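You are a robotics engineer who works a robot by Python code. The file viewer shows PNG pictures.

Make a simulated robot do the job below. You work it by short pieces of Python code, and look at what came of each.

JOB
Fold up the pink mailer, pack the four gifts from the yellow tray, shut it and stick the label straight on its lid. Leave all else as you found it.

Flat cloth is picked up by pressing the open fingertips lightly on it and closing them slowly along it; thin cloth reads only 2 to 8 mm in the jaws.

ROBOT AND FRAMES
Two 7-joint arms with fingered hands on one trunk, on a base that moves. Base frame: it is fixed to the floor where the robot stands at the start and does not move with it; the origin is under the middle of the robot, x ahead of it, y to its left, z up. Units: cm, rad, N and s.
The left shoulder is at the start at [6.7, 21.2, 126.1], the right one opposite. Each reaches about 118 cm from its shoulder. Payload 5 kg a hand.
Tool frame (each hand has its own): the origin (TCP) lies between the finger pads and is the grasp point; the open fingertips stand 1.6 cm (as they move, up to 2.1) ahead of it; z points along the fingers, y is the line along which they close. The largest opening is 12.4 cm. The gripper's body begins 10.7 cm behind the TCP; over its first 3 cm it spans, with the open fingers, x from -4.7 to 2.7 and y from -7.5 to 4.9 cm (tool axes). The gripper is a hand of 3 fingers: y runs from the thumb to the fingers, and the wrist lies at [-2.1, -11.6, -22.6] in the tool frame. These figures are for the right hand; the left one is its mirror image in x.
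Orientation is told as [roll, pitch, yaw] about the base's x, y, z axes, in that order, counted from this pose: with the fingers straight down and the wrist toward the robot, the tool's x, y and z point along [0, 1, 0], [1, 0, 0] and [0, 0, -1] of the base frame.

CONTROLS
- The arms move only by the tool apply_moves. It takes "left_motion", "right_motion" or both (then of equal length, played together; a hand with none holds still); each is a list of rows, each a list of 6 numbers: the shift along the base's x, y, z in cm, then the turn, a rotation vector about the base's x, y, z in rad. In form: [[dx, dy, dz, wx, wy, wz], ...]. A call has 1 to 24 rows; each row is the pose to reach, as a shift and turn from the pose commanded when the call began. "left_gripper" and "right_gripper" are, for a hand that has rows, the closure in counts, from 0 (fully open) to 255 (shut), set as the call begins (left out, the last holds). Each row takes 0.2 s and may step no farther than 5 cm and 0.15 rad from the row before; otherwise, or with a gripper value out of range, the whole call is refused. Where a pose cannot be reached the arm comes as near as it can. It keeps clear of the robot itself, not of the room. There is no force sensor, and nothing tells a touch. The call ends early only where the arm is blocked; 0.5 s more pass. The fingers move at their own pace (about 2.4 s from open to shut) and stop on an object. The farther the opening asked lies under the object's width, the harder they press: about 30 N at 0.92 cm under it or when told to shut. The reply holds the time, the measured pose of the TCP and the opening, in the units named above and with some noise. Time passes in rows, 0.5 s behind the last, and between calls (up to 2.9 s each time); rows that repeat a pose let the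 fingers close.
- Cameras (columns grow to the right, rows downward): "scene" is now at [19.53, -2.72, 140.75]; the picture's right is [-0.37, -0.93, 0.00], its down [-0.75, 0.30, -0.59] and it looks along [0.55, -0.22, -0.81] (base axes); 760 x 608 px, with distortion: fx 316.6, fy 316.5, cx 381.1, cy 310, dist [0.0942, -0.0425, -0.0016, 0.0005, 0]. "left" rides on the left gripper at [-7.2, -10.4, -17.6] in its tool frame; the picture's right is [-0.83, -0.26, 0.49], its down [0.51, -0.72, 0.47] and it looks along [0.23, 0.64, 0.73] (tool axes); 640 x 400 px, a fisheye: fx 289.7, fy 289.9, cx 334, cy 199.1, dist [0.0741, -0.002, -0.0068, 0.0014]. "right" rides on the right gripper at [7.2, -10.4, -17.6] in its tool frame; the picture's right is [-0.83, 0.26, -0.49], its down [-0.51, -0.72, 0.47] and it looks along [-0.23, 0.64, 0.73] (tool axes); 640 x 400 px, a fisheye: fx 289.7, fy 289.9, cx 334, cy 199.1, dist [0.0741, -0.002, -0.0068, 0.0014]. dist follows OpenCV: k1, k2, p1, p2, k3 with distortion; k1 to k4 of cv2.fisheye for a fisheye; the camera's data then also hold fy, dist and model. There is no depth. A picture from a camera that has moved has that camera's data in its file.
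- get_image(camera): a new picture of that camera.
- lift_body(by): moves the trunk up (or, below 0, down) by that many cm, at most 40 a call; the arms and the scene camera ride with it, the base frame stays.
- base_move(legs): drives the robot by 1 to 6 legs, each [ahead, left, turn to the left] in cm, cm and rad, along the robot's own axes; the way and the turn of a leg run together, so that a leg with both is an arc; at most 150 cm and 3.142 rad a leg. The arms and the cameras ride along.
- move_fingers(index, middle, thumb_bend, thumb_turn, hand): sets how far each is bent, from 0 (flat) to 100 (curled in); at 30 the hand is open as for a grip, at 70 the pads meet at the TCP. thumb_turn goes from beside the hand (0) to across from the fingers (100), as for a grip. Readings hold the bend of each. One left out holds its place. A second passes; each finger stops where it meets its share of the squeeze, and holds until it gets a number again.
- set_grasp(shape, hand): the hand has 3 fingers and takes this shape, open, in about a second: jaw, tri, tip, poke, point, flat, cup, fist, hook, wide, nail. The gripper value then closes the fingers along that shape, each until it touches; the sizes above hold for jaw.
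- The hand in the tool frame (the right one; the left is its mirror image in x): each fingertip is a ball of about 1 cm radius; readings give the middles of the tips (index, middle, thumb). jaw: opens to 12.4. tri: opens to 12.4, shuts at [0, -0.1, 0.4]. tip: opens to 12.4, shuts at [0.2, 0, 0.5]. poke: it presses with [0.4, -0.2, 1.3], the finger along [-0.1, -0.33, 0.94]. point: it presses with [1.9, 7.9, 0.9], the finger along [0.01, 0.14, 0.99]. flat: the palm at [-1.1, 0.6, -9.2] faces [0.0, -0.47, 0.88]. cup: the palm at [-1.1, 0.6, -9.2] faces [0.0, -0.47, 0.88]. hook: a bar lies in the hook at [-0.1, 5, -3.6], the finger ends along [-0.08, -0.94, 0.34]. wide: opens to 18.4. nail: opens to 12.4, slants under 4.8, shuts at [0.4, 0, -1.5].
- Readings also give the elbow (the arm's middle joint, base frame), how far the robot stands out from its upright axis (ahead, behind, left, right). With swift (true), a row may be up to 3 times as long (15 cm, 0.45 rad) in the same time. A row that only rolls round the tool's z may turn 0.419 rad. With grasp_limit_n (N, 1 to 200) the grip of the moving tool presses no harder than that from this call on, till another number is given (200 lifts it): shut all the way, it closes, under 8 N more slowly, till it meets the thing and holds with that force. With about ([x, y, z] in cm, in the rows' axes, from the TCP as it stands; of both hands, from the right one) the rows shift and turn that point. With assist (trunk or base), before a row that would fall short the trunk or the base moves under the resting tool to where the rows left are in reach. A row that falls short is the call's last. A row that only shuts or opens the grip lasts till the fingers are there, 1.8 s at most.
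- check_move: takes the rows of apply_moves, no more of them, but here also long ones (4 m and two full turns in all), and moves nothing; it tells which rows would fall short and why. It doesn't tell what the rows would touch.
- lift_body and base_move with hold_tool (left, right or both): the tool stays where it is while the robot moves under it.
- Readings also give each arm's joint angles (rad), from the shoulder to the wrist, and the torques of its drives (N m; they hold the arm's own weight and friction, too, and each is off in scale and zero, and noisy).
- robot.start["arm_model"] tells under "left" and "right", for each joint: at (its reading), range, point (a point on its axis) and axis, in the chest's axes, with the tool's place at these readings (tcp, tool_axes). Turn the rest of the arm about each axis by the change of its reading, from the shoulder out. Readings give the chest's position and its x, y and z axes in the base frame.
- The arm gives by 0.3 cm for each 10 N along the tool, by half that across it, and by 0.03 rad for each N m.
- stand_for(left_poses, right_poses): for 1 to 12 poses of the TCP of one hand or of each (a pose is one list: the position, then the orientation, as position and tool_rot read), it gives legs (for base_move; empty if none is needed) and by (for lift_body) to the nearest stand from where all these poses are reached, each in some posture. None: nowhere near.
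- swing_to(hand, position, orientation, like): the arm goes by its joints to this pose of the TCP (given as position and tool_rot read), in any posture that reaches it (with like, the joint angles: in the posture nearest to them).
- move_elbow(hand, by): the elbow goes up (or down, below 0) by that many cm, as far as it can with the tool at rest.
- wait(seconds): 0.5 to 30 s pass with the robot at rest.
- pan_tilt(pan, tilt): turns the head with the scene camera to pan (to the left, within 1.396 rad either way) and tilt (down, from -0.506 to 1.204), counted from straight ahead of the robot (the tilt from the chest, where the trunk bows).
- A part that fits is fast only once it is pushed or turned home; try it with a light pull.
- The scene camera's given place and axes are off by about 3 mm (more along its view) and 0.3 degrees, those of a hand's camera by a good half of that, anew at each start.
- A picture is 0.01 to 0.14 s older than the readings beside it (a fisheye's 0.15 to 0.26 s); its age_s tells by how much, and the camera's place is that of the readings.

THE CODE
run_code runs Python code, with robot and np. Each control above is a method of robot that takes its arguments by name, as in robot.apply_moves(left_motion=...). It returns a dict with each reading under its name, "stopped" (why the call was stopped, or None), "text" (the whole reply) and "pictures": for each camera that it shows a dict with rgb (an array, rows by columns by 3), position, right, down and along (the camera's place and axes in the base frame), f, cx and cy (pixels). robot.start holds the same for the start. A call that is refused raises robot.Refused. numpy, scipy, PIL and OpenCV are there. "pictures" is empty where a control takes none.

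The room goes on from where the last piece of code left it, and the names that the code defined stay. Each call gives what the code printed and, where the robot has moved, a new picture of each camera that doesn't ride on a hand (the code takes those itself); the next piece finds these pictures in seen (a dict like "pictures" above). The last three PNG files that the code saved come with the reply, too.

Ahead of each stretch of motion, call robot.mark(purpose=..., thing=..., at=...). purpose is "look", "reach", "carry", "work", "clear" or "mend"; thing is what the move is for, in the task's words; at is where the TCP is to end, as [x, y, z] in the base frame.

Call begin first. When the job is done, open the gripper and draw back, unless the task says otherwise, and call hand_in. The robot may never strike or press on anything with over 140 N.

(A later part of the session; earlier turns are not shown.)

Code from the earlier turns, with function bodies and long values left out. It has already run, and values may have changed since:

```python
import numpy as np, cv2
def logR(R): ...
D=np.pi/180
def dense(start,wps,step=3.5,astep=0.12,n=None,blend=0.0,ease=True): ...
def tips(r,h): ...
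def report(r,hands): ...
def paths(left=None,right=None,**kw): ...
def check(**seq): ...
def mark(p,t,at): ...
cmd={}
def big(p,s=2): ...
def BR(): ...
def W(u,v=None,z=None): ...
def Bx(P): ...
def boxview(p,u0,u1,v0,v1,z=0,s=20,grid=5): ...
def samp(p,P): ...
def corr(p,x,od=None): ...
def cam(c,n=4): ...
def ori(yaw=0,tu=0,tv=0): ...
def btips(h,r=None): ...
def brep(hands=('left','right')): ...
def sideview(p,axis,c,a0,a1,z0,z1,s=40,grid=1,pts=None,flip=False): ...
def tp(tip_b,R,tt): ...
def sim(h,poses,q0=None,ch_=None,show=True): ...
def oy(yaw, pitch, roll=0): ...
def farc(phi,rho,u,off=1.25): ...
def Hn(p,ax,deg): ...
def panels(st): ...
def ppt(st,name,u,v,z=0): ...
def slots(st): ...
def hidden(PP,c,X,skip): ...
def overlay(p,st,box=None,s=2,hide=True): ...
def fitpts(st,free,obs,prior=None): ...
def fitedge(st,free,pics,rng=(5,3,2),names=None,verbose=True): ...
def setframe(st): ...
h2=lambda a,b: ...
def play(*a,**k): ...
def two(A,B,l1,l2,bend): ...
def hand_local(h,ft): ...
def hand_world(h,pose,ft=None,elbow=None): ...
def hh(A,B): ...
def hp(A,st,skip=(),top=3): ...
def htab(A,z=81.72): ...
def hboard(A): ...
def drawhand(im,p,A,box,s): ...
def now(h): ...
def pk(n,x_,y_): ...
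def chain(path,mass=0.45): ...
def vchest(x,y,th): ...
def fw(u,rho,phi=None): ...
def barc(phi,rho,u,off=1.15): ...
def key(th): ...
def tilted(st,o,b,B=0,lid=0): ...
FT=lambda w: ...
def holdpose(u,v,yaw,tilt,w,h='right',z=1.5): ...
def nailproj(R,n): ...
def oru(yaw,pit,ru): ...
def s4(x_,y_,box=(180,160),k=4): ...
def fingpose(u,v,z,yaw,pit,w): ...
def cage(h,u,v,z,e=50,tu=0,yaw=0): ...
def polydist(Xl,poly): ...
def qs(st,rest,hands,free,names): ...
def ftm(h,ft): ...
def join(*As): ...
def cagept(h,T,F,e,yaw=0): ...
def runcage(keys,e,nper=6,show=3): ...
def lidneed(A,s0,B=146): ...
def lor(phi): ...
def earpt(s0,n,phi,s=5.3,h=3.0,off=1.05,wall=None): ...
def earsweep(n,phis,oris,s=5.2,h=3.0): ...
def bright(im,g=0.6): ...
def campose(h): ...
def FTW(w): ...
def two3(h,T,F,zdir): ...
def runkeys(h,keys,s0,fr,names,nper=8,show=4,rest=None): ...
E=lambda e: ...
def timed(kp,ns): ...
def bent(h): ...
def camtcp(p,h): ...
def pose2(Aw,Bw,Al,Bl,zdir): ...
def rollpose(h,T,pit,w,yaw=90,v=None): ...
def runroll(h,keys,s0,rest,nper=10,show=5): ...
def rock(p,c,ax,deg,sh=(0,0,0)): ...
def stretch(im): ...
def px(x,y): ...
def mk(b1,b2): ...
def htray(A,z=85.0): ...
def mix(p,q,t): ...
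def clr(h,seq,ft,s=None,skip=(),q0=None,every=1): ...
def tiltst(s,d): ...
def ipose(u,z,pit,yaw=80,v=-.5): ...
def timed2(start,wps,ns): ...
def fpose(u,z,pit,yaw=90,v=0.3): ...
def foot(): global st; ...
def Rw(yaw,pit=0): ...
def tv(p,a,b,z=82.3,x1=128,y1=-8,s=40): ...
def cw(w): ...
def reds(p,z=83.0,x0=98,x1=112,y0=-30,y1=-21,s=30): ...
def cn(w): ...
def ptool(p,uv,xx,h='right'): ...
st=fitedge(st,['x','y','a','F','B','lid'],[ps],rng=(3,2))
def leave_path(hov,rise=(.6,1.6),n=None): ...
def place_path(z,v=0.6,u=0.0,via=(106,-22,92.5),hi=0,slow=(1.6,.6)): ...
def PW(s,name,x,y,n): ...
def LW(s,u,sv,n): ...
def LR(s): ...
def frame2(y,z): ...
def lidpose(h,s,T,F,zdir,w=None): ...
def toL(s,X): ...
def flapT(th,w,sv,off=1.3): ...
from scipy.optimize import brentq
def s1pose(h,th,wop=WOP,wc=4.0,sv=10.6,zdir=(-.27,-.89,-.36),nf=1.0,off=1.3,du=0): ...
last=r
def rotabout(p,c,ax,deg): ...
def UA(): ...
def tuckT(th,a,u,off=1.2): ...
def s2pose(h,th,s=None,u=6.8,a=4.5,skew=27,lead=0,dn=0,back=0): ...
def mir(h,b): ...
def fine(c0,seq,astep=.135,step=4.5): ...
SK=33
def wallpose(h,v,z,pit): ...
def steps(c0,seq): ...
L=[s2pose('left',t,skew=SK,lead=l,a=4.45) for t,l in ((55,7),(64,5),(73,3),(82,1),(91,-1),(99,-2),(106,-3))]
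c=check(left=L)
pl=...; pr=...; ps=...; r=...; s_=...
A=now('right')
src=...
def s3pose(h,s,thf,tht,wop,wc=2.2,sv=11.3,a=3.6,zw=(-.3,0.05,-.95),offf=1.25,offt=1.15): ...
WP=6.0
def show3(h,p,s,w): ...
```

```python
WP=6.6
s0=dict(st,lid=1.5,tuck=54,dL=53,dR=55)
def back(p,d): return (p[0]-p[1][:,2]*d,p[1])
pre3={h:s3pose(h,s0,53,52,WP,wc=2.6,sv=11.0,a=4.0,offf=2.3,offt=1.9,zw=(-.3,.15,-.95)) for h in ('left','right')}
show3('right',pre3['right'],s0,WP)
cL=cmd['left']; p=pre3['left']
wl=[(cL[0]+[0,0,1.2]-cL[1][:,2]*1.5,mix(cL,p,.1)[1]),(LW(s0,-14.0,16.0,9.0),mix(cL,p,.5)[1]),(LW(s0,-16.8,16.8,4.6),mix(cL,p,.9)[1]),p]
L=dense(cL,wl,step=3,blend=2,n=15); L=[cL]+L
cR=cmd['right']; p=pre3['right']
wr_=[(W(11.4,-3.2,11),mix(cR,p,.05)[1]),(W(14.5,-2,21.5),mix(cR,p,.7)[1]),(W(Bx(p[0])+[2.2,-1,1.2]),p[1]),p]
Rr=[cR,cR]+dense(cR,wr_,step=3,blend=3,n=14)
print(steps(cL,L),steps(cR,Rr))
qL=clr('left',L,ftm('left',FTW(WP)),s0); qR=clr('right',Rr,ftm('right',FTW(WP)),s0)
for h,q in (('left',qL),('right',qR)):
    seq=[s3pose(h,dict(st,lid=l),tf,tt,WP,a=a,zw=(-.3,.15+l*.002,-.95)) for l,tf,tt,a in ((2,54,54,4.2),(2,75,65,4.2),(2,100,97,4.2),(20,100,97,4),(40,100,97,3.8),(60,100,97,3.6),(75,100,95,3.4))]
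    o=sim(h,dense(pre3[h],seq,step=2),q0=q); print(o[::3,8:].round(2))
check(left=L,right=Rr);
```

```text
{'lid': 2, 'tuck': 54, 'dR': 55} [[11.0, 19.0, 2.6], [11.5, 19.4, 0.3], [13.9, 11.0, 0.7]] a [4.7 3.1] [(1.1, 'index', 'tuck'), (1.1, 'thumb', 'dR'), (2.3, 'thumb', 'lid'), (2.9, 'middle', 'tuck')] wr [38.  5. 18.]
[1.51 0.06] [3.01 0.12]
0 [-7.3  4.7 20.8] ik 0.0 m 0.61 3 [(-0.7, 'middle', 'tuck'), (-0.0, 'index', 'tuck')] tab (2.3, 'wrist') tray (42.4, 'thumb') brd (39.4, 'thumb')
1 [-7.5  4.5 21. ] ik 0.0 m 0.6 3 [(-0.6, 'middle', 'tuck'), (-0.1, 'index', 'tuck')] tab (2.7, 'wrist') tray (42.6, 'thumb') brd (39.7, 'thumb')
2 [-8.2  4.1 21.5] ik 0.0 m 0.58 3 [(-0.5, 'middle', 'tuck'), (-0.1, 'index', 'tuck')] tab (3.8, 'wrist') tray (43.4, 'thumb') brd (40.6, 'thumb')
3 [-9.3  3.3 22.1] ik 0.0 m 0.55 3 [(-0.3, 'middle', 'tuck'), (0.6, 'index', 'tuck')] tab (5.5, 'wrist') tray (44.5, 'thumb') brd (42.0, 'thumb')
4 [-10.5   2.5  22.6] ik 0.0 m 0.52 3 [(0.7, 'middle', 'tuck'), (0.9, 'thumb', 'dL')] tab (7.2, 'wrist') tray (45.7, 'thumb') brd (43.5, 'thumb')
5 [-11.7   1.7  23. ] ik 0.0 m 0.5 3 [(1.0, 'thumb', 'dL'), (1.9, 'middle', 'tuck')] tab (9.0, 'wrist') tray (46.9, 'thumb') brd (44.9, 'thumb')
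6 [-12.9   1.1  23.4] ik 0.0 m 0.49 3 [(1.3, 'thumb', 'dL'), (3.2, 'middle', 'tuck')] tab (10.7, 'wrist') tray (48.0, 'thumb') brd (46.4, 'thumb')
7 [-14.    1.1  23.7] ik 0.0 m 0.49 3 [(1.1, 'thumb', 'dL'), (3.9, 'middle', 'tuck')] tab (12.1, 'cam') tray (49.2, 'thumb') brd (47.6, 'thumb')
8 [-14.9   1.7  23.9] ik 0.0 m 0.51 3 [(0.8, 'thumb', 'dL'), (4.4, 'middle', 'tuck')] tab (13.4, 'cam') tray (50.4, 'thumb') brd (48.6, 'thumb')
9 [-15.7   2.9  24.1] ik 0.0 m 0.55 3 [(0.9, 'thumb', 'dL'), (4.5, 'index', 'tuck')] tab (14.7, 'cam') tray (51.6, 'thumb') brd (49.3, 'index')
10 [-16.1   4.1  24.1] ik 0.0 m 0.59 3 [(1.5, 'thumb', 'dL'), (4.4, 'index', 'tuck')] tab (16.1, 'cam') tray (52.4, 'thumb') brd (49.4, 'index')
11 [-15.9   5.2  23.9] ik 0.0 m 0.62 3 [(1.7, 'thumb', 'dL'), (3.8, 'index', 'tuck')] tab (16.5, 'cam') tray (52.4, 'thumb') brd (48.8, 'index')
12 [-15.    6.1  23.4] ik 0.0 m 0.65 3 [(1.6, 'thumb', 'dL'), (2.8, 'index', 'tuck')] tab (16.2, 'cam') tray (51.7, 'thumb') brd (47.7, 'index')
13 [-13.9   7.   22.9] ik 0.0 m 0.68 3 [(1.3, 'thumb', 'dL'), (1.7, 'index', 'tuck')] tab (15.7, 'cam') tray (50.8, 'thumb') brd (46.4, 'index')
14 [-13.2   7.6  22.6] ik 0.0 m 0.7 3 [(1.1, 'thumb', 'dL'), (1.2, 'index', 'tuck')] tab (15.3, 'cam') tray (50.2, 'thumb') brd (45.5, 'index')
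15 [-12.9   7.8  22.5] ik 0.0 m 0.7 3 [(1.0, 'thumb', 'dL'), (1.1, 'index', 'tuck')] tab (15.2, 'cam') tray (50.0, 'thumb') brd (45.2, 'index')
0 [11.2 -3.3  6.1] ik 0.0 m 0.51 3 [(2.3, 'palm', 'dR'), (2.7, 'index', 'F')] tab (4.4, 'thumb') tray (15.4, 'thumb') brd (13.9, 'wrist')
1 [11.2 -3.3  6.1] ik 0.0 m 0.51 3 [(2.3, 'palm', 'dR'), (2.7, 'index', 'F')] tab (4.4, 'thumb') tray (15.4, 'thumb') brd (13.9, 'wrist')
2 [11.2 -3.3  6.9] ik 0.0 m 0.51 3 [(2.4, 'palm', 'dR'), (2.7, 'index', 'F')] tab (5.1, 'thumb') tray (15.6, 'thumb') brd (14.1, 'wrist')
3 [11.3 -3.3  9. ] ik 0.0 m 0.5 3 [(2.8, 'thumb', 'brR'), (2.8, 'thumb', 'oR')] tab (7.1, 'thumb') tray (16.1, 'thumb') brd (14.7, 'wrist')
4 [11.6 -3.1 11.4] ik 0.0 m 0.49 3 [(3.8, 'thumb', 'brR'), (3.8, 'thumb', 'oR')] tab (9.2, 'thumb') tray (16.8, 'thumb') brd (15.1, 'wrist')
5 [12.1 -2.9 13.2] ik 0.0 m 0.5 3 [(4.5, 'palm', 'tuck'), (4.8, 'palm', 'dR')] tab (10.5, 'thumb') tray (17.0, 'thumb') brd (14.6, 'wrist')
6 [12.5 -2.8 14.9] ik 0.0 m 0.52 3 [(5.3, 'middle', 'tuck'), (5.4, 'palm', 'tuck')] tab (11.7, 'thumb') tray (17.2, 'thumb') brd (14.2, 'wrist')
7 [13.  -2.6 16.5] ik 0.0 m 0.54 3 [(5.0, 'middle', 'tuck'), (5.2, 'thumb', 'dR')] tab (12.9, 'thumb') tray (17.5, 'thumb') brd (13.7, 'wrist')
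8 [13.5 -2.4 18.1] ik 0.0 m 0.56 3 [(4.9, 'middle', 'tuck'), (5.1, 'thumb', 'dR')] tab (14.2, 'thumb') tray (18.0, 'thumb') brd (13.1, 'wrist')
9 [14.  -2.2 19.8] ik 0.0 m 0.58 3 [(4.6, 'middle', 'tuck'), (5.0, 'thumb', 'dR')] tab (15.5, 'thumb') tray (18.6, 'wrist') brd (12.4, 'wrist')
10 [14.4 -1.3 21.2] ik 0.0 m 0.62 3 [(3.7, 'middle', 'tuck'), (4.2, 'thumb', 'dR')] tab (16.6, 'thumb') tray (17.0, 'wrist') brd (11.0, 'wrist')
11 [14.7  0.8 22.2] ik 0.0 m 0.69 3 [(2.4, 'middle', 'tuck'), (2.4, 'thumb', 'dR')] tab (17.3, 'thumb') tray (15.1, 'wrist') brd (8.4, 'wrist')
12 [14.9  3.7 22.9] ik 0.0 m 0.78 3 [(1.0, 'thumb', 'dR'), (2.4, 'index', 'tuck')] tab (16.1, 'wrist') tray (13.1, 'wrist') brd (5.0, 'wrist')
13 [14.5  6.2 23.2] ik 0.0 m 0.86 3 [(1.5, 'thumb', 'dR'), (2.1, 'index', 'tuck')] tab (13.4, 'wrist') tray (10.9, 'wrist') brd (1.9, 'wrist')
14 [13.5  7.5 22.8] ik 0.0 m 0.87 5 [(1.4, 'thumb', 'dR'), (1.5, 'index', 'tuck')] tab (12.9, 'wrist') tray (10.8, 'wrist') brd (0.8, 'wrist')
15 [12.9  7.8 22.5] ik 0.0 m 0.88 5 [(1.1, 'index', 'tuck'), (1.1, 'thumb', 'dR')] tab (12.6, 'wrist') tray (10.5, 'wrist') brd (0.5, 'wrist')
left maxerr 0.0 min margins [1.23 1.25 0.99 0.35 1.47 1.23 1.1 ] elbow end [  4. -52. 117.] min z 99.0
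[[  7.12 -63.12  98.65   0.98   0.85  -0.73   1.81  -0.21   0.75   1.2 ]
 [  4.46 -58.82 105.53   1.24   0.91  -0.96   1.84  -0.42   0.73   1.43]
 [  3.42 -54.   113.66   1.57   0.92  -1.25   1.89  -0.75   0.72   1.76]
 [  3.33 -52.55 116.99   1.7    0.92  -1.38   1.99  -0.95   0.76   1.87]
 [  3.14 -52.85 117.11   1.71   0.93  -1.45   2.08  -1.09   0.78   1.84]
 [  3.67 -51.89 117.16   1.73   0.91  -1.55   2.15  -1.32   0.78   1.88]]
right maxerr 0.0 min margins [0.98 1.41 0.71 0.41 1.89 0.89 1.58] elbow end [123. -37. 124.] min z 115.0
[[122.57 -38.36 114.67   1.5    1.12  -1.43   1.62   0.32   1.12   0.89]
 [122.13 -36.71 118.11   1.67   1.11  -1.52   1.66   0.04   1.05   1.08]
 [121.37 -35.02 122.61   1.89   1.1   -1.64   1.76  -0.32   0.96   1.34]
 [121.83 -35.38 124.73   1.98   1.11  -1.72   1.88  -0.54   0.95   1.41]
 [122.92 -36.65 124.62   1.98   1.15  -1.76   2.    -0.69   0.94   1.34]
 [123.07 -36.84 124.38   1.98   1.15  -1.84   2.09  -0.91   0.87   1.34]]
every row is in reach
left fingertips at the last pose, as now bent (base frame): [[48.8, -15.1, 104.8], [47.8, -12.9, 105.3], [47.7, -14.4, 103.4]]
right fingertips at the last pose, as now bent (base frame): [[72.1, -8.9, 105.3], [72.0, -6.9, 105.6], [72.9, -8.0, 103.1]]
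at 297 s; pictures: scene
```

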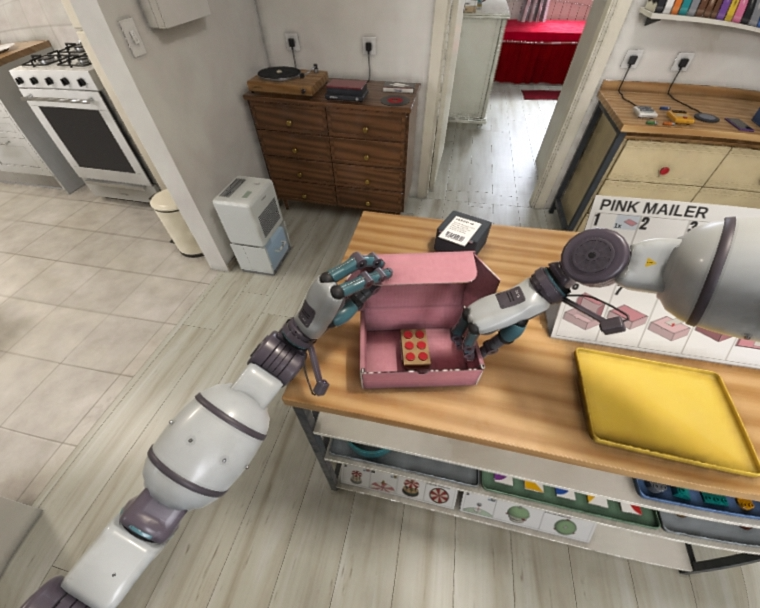

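```python
WP=7.5; ZW=(-.3,.3,-.9)
pre3={h:s3pose(h,s0,53,52,WP,wc=2.6,sv=11.2,a=3.9,offf=2.1,offt=1.7,zw=ZW) for h in ('left','right')}
show3('right',pre3['right'],s0,WP)
cL=cmd['left']; p=pre3['left']
wl=[(cL[0]+[0,0,1.2]-cL[1][:,2]*1.5,mix(cL,p,.1)[1]),(LW(s0,-13.8,16.3,9.3),mix(cL,p,.5)[1]),(LW(s0,-15.8,17.3,4.6),mix(cL,p,.9)[1]),p]
L=dense(cL,wl,step=3,blend=2,n=13); L=[cL]+L
cR=cmd['right']; p=pre3['right']
wr_=[(W(11.4,-3.2,11),mix(cR,p,.05)[1]),(W(13.8,-1.5,22.5),mix(cR,p,.7)[1]),(W(Bx(p[0])+[2.0,-1.3,1.6]),p[1]),p]
Rr=[cR,cR]+dense(cR,wr_,step=3,blend=3,n=12)
print(steps(cL,L),steps(cR,Rr),last['left_joint angles'])
qL=clr('left',L,ftm('left',FTW(WP)),s0,every=2); qR=clr('right',Rr,ftm('right',FTW(WP)),s0)
for h,q in (('left',qL),('right',qR)):
    K_=((2,54,54,4.2),(2,75,65,4.2),(2,100,97,4.2),(20,100,97,4),(40,100,97,3.8),(60,100,97,3.6),(75,100,95,3.4))
    seq=[s3pose(h,dict(st,lid=l),tf,tt,WP,a=a,zw=ZW) for l,tf,tt,a in K_]
    o=sim(h,dense(pre3[h],seq,step=2),q0=q); print(o[::3,8:].round(2))
for p,(l,tf,tt,a) in zip(seq,K_):
    show3('right',p,dict(st,lid=l,tuck=tt,dL=tf,dR=tf),WP); A=hand_world('right',p,FTW(WP)); B=hand_world('left',s3pose('left',dict(st,lid=l),tf,tt,WP,a=a,zw=ZW),ftm('left',FTW(WP))); print('   ',hboard(A),hh(A,B))
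check(left=L,right=Rr);
```

```text
{'lid': 2, 'tuck': 54, 'dR': 55} [[8.0, 18.7, 2.5], [8.6, 19.4, 0.3], [13.7, 11.2, 0.8]] a [4.5 3.1] [(0.7, 'index', 'tuck'), (0.9, 'thumb', 'dR'), (2.2, 'thumb', 'lid'), (2.6, 'middle', 'tuck')] wr [36.  2. 25.]
[1.92 0.08] [2.87 0.12] [0.565, 0.473, -0.449, 1.918, -0.119, 0.656, 0.684]
0 [-7.3  4.7 20.8] ik 0.0 m 0.61 3 [(-0.5, 'middle', 'tuck'), (-0.3, 'index', 'tuck')] tab (2.3, 'wrist') tray (42.3, 'thumb') brd (39.3, 'thumb')
2 [-8.6  3.7 21.8] ik 0.0 m 0.55 3 [(-0.2, 'middle', 'tuck'), (0.2, 'index', 'tuck')] tab (5.2, 'wrist') tray (43.9, 'thumb') brd (41.3, 'thumb')
4 [-11.5   1.6  23.2] ik 0.0 m 0.44 3 [(1.0, 'thumb', 'dL'), (2.0, 'middle', 'tuck')] tab (10.9, 'wrist') tray (47.1, 'thumb') brd (45.2, 'thumb')
6 [-14.    0.9  24.1] ik 0.0 m 0.39 3 [(1.4, 'thumb', 'dL'), (3.9, 'middle', 'tuck')] tab (15.7, 'cam') tray (50.1, 'thumb') brd (47.6, 'index')
8 [-15.2   3.4  24.6] ik 0.0 m 0.43 3 [(1.7, 'thumb', 'dL'), (3.2, 'index', 'tuck')] tab (19.1, 'thumb') tray (51.5, 'index') brd (47.7, 'index')
10 [-14.3   5.7  24. ] ik 0.0 m 0.48 3 [(1.4, 'index', 'tuck'), (1.9, 'thumb', 'dL')] tab (18.9, 'thumb') tray (50.5, 'index') brd (45.9, 'index')
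12 [-11.6   7.4  22.8] ik 0.0 m 0.52 3 [(0.7, 'index', 'tuck'), (1.0, 'thumb', 'dL')] tab (17.7, 'thumb') tray (47.8, 'index') brd (42.7, 'index')
13 [-11.3   7.7  22.6] ik 0.0 m 0.53 3 [(0.7, 'index', 'tuck'), (0.8, 'thumb', 'dL')] tab (17.5, 'thumb') tray (47.5, 'index') brd (42.2, 'index')
0 [11.2 -3.3  6.1] ik 0.0 m 0.51 3 [(2.3, 'palm', 'dR'), (2.7, 'index', 'F')] tab (4.3, 'thumb') tray (15.2, 'thumb') brd (13.9, 'wrist')
1 [11.2 -3.3  6.1] ik 0.0 m 0.51 3 [(2.3, 'palm', 'dR'), (2.7, 'index', 'F')] tab (4.3, 'thumb') tray (15.2, 'thumb') brd (13.9, 'wrist')
2 [11.2 -3.3  7. ] ik 0.0 m 0.5 3 [(2.5, 'palm', 'dR'), (2.8, 'index', 'F')] tab (5.2, 'thumb') tray (15.4, 'thumb') brd (14.2, 'wrist')
3 [11.4 -3.2  9.4] ik 0.0 m 0.49 3 [(3.2, 'palm', 'dR'), (3.4, 'thumb', 'brR')] tab (7.5, 'thumb') tray (16.1, 'thumb') brd (15.1, 'wrist')
4 [11.7 -3.  12.1] ik 0.0 m 0.48 3 [(4.3, 'palm', 'tuck'), (4.5, 'palm', 'dR')] tab (9.8, 'thumb') tray (16.9, 'thumb') brd (15.8, 'wrist')
5 [12.1 -2.7 14.5] ik 0.0 m 0.47 3 [(4.5, 'palm', 'tuck'), (5.1, 'middle', 'tuck')] tab (11.7, 'thumb') tray (17.5, 'thumb') brd (16.1, 'wrist')
6 [12.6 -2.3 16.8] ik 0.0 m 0.47 3 [(4.7, 'middle', 'tuck'), (5.2, 'thumb', 'dR')] tab (13.5, 'thumb') tray (18.2, 'thumb') brd (16.4, 'wrist')
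7 [13.1 -2.  19. ] ik 0.0 m 0.48 3 [(4.1, 'middle', 'tuck'), (5.0, 'thumb', 'dR')] tab (15.3, 'thumb') tray (19.1, 'thumb') brd (16.6, 'wrist')
8 [13.5 -1.5 21.2] ik 0.0 m 0.49 3 [(3.3, 'middle', 'tuck'), (4.6, 'thumb', 'dR')] tab (17.1, 'thumb') tray (20.1, 'thumb') brd (16.4, 'wrist')
9 [13.6  0.2 22.7] ik 0.0 m 0.53 3 [(1.6, 'middle', 'tuck'), (3.2, 'thumb', 'dR')] tab (18.2, 'thumb') tray (21.1, 'thumb') brd (15.0, 'wrist')
10 [13.5  3.  23.4] ik 0.0 m 0.59 3 [(0.5, 'middle', 'tuck'), (1.1, 'thumb', 'dR')] tab (18.7, 'thumb') tray (19.7, 'cam') brd (12.3, 'wrist')
11 [12.9  5.6 23.6] ik 0.0 m 0.66 3 [(0.2, 'index', 'tuck'), (1.1, 'thumb', 'dR')] tab (18.6, 'thumb') tray (17.4, 'cam') brd (9.4, 'wrist')
12 [11.9  7.3 23.1] ik 0.0 m 0.7 3 [(0.8, 'index', 'tuck'), (1.2, 'thumb', 'dR')] tab (18.0, 'thumb') tray (16.5, 'cam') brd (7.8, 'wrist')
13 [11.3  7.7 22.6] ik 0.0 m 0.7 3 [(0.7, 'index', 'tuck'), (0.9, 'thumb', 'dR')] tab (17.5, 'thumb') tray (16.1, 'cam') brd (7.3, 'wrist')
left maxerr 0.0 min margins [0.98 1.27 0.68 0.32 1.47 1.45 1.01] elbow end [  4. -49. 124.] min z 107.0
[[  2.7  -62.05 106.71   1.2    0.99  -0.97   1.98  -0.38   0.43   1.3 ]
 [  1.62 -56.93 115.1    1.59   1.    -1.34   2.    -0.66   0.44   1.61]
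 [  2.33 -52.87 122.3    1.9    0.95  -1.62   2.05  -0.95   0.5    1.88]
 [  2.42 -52.58 123.23   1.94   0.95  -1.7    2.13  -1.06   0.54   1.88]
 [  3.26 -51.04 123.82   1.97   0.91  -1.81   2.18  -1.24   0.56   1.92]
 [  4.26 -49.39 124.12   1.99   0.87  -1.88   2.19  -1.39   0.56   1.99]]
right maxerr 0.0 min margins [0.96 1.36 0.67 0.37 1.85 1.19 1.58] elbow end [123. -37. 125.] min z 118.0
[[124.96 -40.41 118.07   1.59   1.21  -1.44   1.81   0.11   0.8    0.93]
 [123.98 -38.31 121.36   1.8    1.18  -1.58   1.86  -0.23   0.76   1.19]
 [123.05 -36.79 124.75   1.98   1.15  -1.72   1.94  -0.56   0.77   1.41]
 [123.83 -37.76 125.07   2.     1.18  -1.77   2.04  -0.7    0.8    1.39]
 [123.81 -37.73 124.93   2.01   1.17  -1.84   2.11  -0.88   0.8    1.39]
 [123.26 -37.05 124.74   2.01   1.15  -1.9    2.14  -1.02   0.77   1.42]]
{'lid': 2, 'tuck': 54, 'dR': 54} [[6.6, 18.3, 3.3], [7.1, 19.1, 1.0], [12.8, 11.3, 1.0]] a [4.9 3.5] [(-0.0, 'index', 'tuck'), (-0.0, 'thumb', 'dR'), (1.4, 'thumb', 'lid'), (1.9, 'middle', 'tuck')] wr [35.  3. 27.]
    (7.2, 'wrist') (11.3, 'index', 'index')
{'lid': 2, 'tuck': 65, 'dR': 75} [[5.5, 17.7, 4.1], [5.8, 18.5, 1.9], [12.3, 11.3, 1.8]] a [5.  3.4] [(0.0, 'index', 'tuck'), (0.0, 'thumb', 'dR'), (1.4, 'thumb', 'lid'), (1.7, 'middle', 'tuck')] wr [34.  3. 29.]
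    (8.8, 'wrist') (9.0, 'index', 'index')
{'lid': 2, 'tuck': 97, 'dR': 100} [[3.0, 15.0, 5.4], [2.9, 16.0, 3.3], [11.3, 11.3, 2.4]] a [5.3 3.1] [(0.1, 'index', 'tuck'), (0.1, 'thumb', 'dR'), (0.7, 'middle', 'tuck'), (1.4, 'thumb', 'lid')] wr [28.  4. 35.]
    (12.6, 'wrist') (3.8, 'middle', 'middle')
{'lid': 20, 'tuck': 97, 'dR': 100} [[3.0, 15.1, 5.3], [2.6, 15.4, 2.9], [11.3, 11.3, 2.4]] a [5.2 2.8] [(0.1, 'index', 'tuck'), (0.1, 'middle', 'tuck'), (0.1, 'thumb', 'dR'), (1.4, 'thumb', 'lid')] wr [27.  1. 36.]
    (15.6, 'wrist') (3.1, 'middle', 'middle')
{'lid': 40, 'tuck': 97, 'dR': 100} [[3.3, 15.7, 5.1], [2.6, 15.4, 2.8], [11.3, 11.3, 2.4]] a [4.9 2.7] [(0.1, 'middle', 'tuck'), (0.1, 'thumb', 'dR'), (0.7, 'index', 'tuck'), (1.4, 'thumb', 'lid')] wr [26. -2. 34.]
    (17.3, 'wrist') (3.0, 'middle', 'middle')
{'lid': 60, 'tuck': 97, 'dR': 100} [[3.5, 16.4, 4.8], [2.6, 15.4, 2.8], [11.3, 11.3, 2.4]] a [4.5 2.7] [(0.1, 'middle', 'tuck'), (0.1, 'thumb', 'dR'), (1.1, 'thumb', 'lid'), (1.3, 'index', 'tuck')] wr [24. -4. 32.]
    (18.8, 'wrist') (2.8, 'middle', 'middle')
{'lid': 75, 'tuck': 95, 'dR': 100} [[3.7, 16.8, 4.3], [2.6, 15.5, 2.8], [11.3, 11.3, 2.4]] a [4.1 2.7] [(0.1, 'middle', 'tuck'), (0.1, 'thumb', 'dR'), (0.3, 'thumb', 'brR'), (0.3, 'thumb', 'iR')] wr [22. -5. 30.]
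    (19.6, 'wrist') (2.7, 'middle', 'middle')
every row is in reach
left fingertips at the last pose, as now bent (base frame): [[50.5, -14.7, 104.6], [49.4, -12.6, 105.3], [49.1, -14.2, 103.6]]
right fingertips at the last pose, as now bent (base frame): [[70.3, -9.3, 105.0], [70.3, -7.4, 105.6], [71.7, -8.3, 103.3]]
at 297 s; pictures: scene
```

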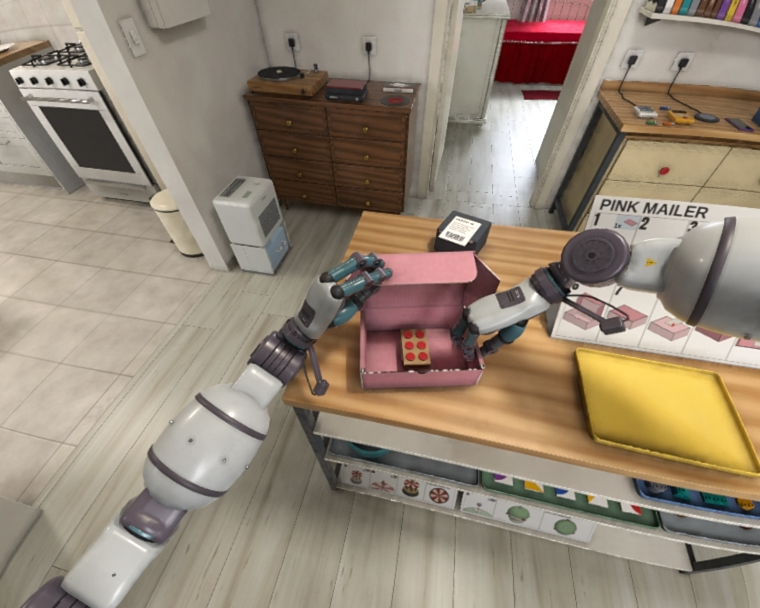

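```python
pre3={h:s3pose(h,s0,53,50,WP,wc=2.6,sv=11.4,a=3.9,offf=2.2,offt=1.9,zw=ZW) for h in ('left','right')}
p=pre3['left']
wl=[(cL[0]+[0,0,1.3]-cL[1][:,2]*1.5,mix(cL,p,.1)[1]),(LW(s0,-13.8,16.6,9.3),mix(cL,p,.5)[1]),(LW(s0,-15.8,17.9,4.6),mix(cL,p,.9)[1]),p]
L=dense(cL,wl,step=3,blend=2,n=13); L=[cL]+L
p=pre3['right']
wr_=[(W(11.4,-3.2,11),mix(cR,p,.05)[1]),(W(14.6,-1.5,23.3),mix(cR,p,.7)[1]),(W(Bx(p[0])+[2.8,-1.5,2.3]),p[1]),p]
Rr=[cR,cR]+dense(cR,wr_,step=3,blend=3,n=12)
print(steps(cL,L),steps(cR,Rr))
print([hp(hand_world('right',p,FTW(WP)),dict(s0,tuck=50),top=1)[0][0] for p in Rr],[hp(hand_world('left',p,ftm('left',FTW(WP))),dict(s0,tuck=50),top=1)[0][0] for p in L])
mark('reach','lid of the pink mailer',pre3['right'][0])
r=play(left=L,right=Rr,lg=cn(WP),rg=cn(WP),grasp_limit_n=200)
ps=cam('scene'); pl=cam('left'); pr=cam('right')
s_=fitedge(dict(s0),['x','y','a','F','B','lid','dL','dR','tuck'],[ps],rng=(8,5,3,2))
s2_=fitedge(dict(s_),['x','y','a','F','B','lid','dL','dR','tuck'],[ps,pl,pr])
for h in ('left','right'): print(h,toL(s2_,tips(r,h)).round(2).tolist(), r[h+'_fingertips'])
overlay(ps,s2_,(290,170,550,410),4).save('s.png'); overlay(pl,s2_,None,2).save('l.png'); overlay(pr,s2_,None,2).save('r.png')
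```

```text
[1.95 0.08] [3.07 0.13]
[2.3, 2.3, 2.5, 3.2, 4.7, 5.0, 4.8, 4.4, 3.3, 1.9, 1.4, 0.8, 0.9, 0.7] [-0.9, -0.7, -0.5, 0.6, 1.1, 1.4, 1.5, 1.4, 1.9, 2.4, 1.5, 0.7, 0.7, 0.7]
left P [ 49.52 -14.02 104.74] rpy [ 24.2 -55.4  11.2] err [ 0.23 -0.23  0.04] [ 0.2 -0.4 -0.1] w 7.54 elb [  3. -63. 107.] marg 0.51
right P [ 71.4   -8.43 104.96] rpy [ -23.3  -54.9 -165. ] err [0.09 0.08 0.26] [-0.3 -0.2 -0. ] w 7.45 elb [125. -41. 118.] marg 0.69
x=62.11(0.02) y=-18.78(0.02) a=13.37(0.09) F=84.24(0.50) B=85.42(0.34) lid=0.65(0.48) dL=53.77(0.67) dR=51.48(1.11) tuck=55.26(0.40) | n 556 med 0.26
x=62.04(0.01) y=-18.62(0.02) a=13.44(0.06) F=85.94(0.23) B=85.15(0.26) lid=1.60(0.36) dL=51.75(0.35) dR=50.15(0.33) tuck=54.53(0.35) | n 1450 med 0.47
left [[-7.82, 19.05, 2.3], [-8.62, 19.63, 0.07], [-13.5, 11.37, 0.97]] [[-0.78, 4.77, 0.45], [1.65, 4.64, 0.46], [-0.05, -4.85, 0.45]]
right [[8.16, 19.14, 1.96], [8.86, 19.82, -0.26], [13.95, 11.64, 0.64]] [[0.84, 4.66, 0.5], [-1.58, 4.68, 0.52], [0.0, -4.87, 0.42]]
at 302 s; pictures: scene, s.png, l.png, r.png
```

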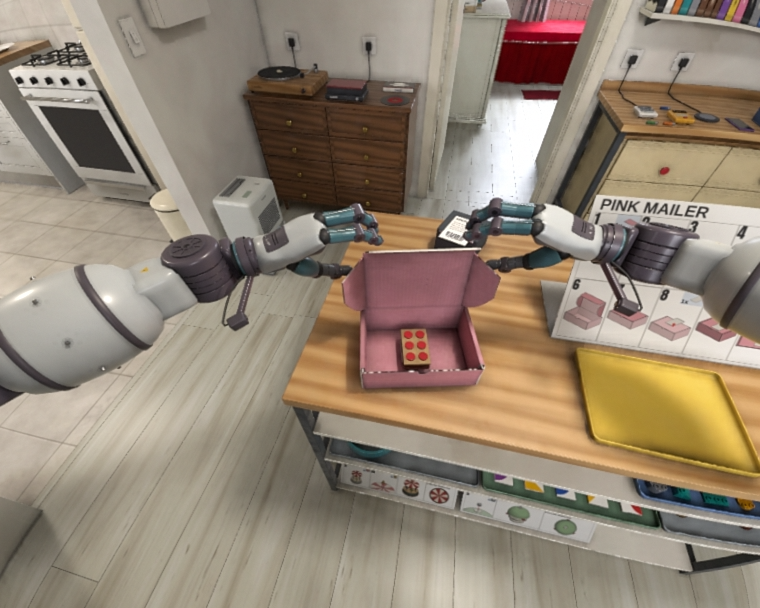

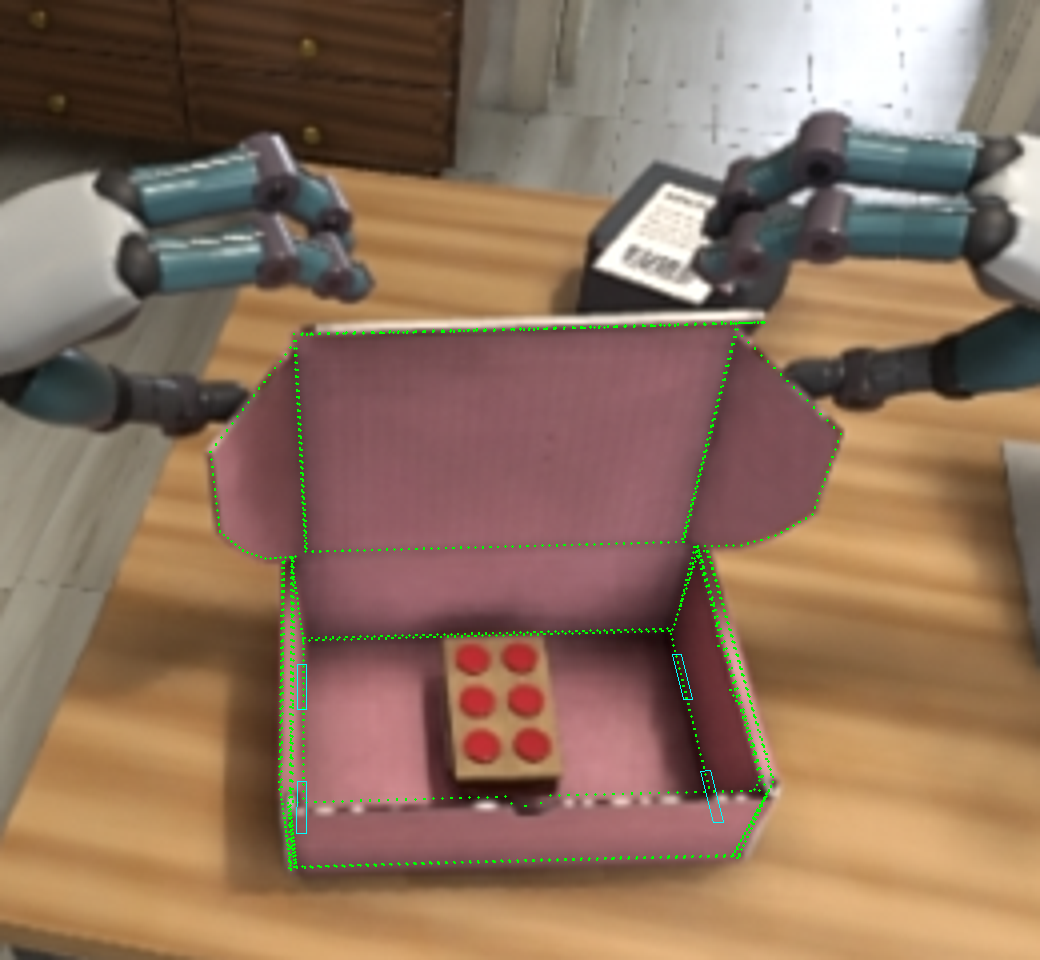

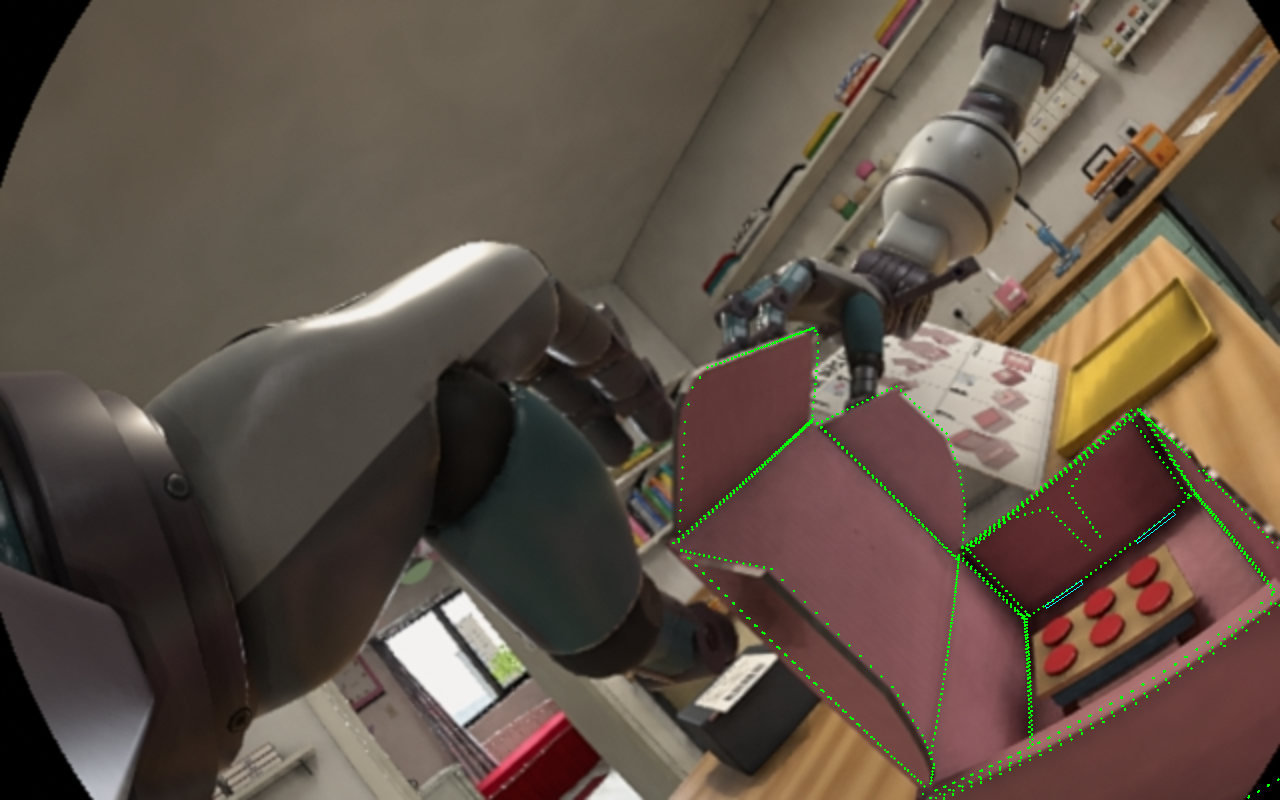

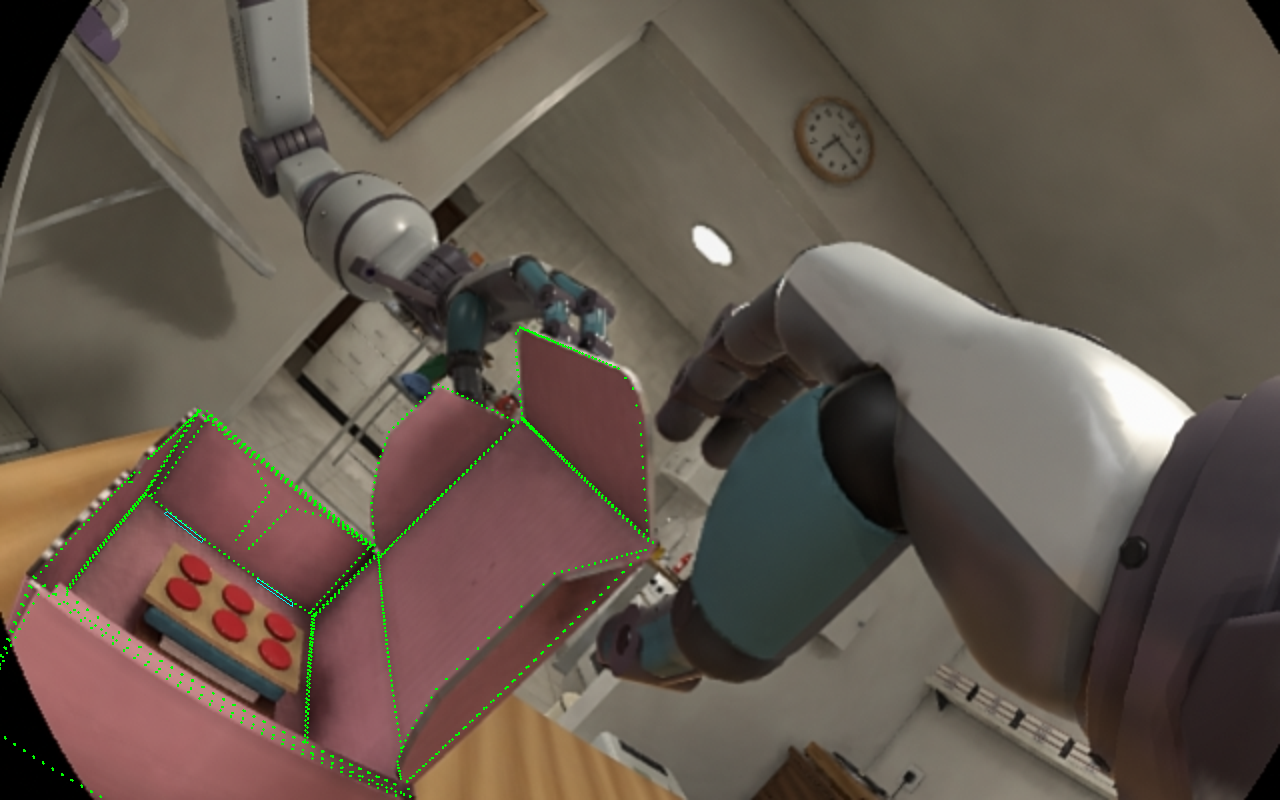

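```python
st.update(x=62.07,y=-18.70,a=13.4,F=85.2,B=85.2,lid=1.3,dL=52,dR=51,tuck=54); setframe(st)
K_=((54,49,11.2,1.3,1.6),(66,54,11.25,1.15,1.25),(77,63,11.3,1.05,1.1),(86,73,11.4,1.0,1.05),(93,82,11.5,1.0,1.0),(98,90,11.55,1.0,1.0),(100,97,11.6,1.0,1.0))
sq={h:fine(cmd[h],[s3pose(h,dict(st,lid=2.5),tf,tt,WP,wc=2.4,sv=sv,a=4.2,offf=of,offt=ot,zw=ZW) for tf,tt,sv,of,ot in K_]) for h in ('left','right')}
print(len(sq['left']),len(sq['right']),steps(cmd['left'],sq['left']))
mark('work','dust flaps and tuck of the pink mailer',sq['right'][-1][0])
r=play(left=sq['left'],right=sq['right'])
ps=cam('scene'); pl=cam('left'); pr=cam('right')
s2_=fitedge(dict(st,dL=98,dR=98,tuck=95,lid=3),['x','y','a','B','lid','dL','dR','tuck'],[ps,pl,pr],rng=(8,5,3,2))
for h in ('left','right'): print(h,toL(s2_,tips(r,h)).round(2).tolist(), r[h+'_fingertips'])
overlay(ps,s2_,(290,170,550,410),4).save('s.png'); overlay(pl,s2_,None,2).save('l.png'); overlay(pr,s2_,None,2).save('r.png')
```

```text
7 7 [1.1  0.13]
left P [ 54.12 -15.82 103.2 ] rpy [ 21.8 -23.3   0.4] err [-0.15 -0.13  0.16] [-0.1 -0.1  0.2] w 7.49 elb [  2. -52. 123.] marg 0.48
right P [ 67.76 -12.28 103.11] rpy [ -21.6  -23.4 -153.7] err [0.09 0.22 0.07] [-0.3  0.  -0.2] w 7.6 elb [122. -36. 125.] marg 0.58
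x=62.15(0.01) y=-19.02(0.01) a=14.20(0.06) B=85.33(0.22) lid=6.36(0.35) dL=87.38(0.45) dR=91.29(0.51) tuck=96.37(0.64) | n 1257 med 0.46
left [[-2.72, 15.35, 4.08], [-2.68, 16.09, 1.68], [-11.41, 11.88, 1.43]] [[-0.85, 4.63, 0.5], [1.65, 4.46, 0.47], [-0.12, -5.06, 0.27]]
right [[2.59, 15.23, 4.03], [2.58, 16.02, 1.57], [11.54, 11.78, 1.49]] [[1.0, 4.8, 0.56], [-1.58, 4.68, 0.52], [0.13, -5.08, 0.26]]
at 304 s; pictures: scene, s.png, l.png, r.png
```

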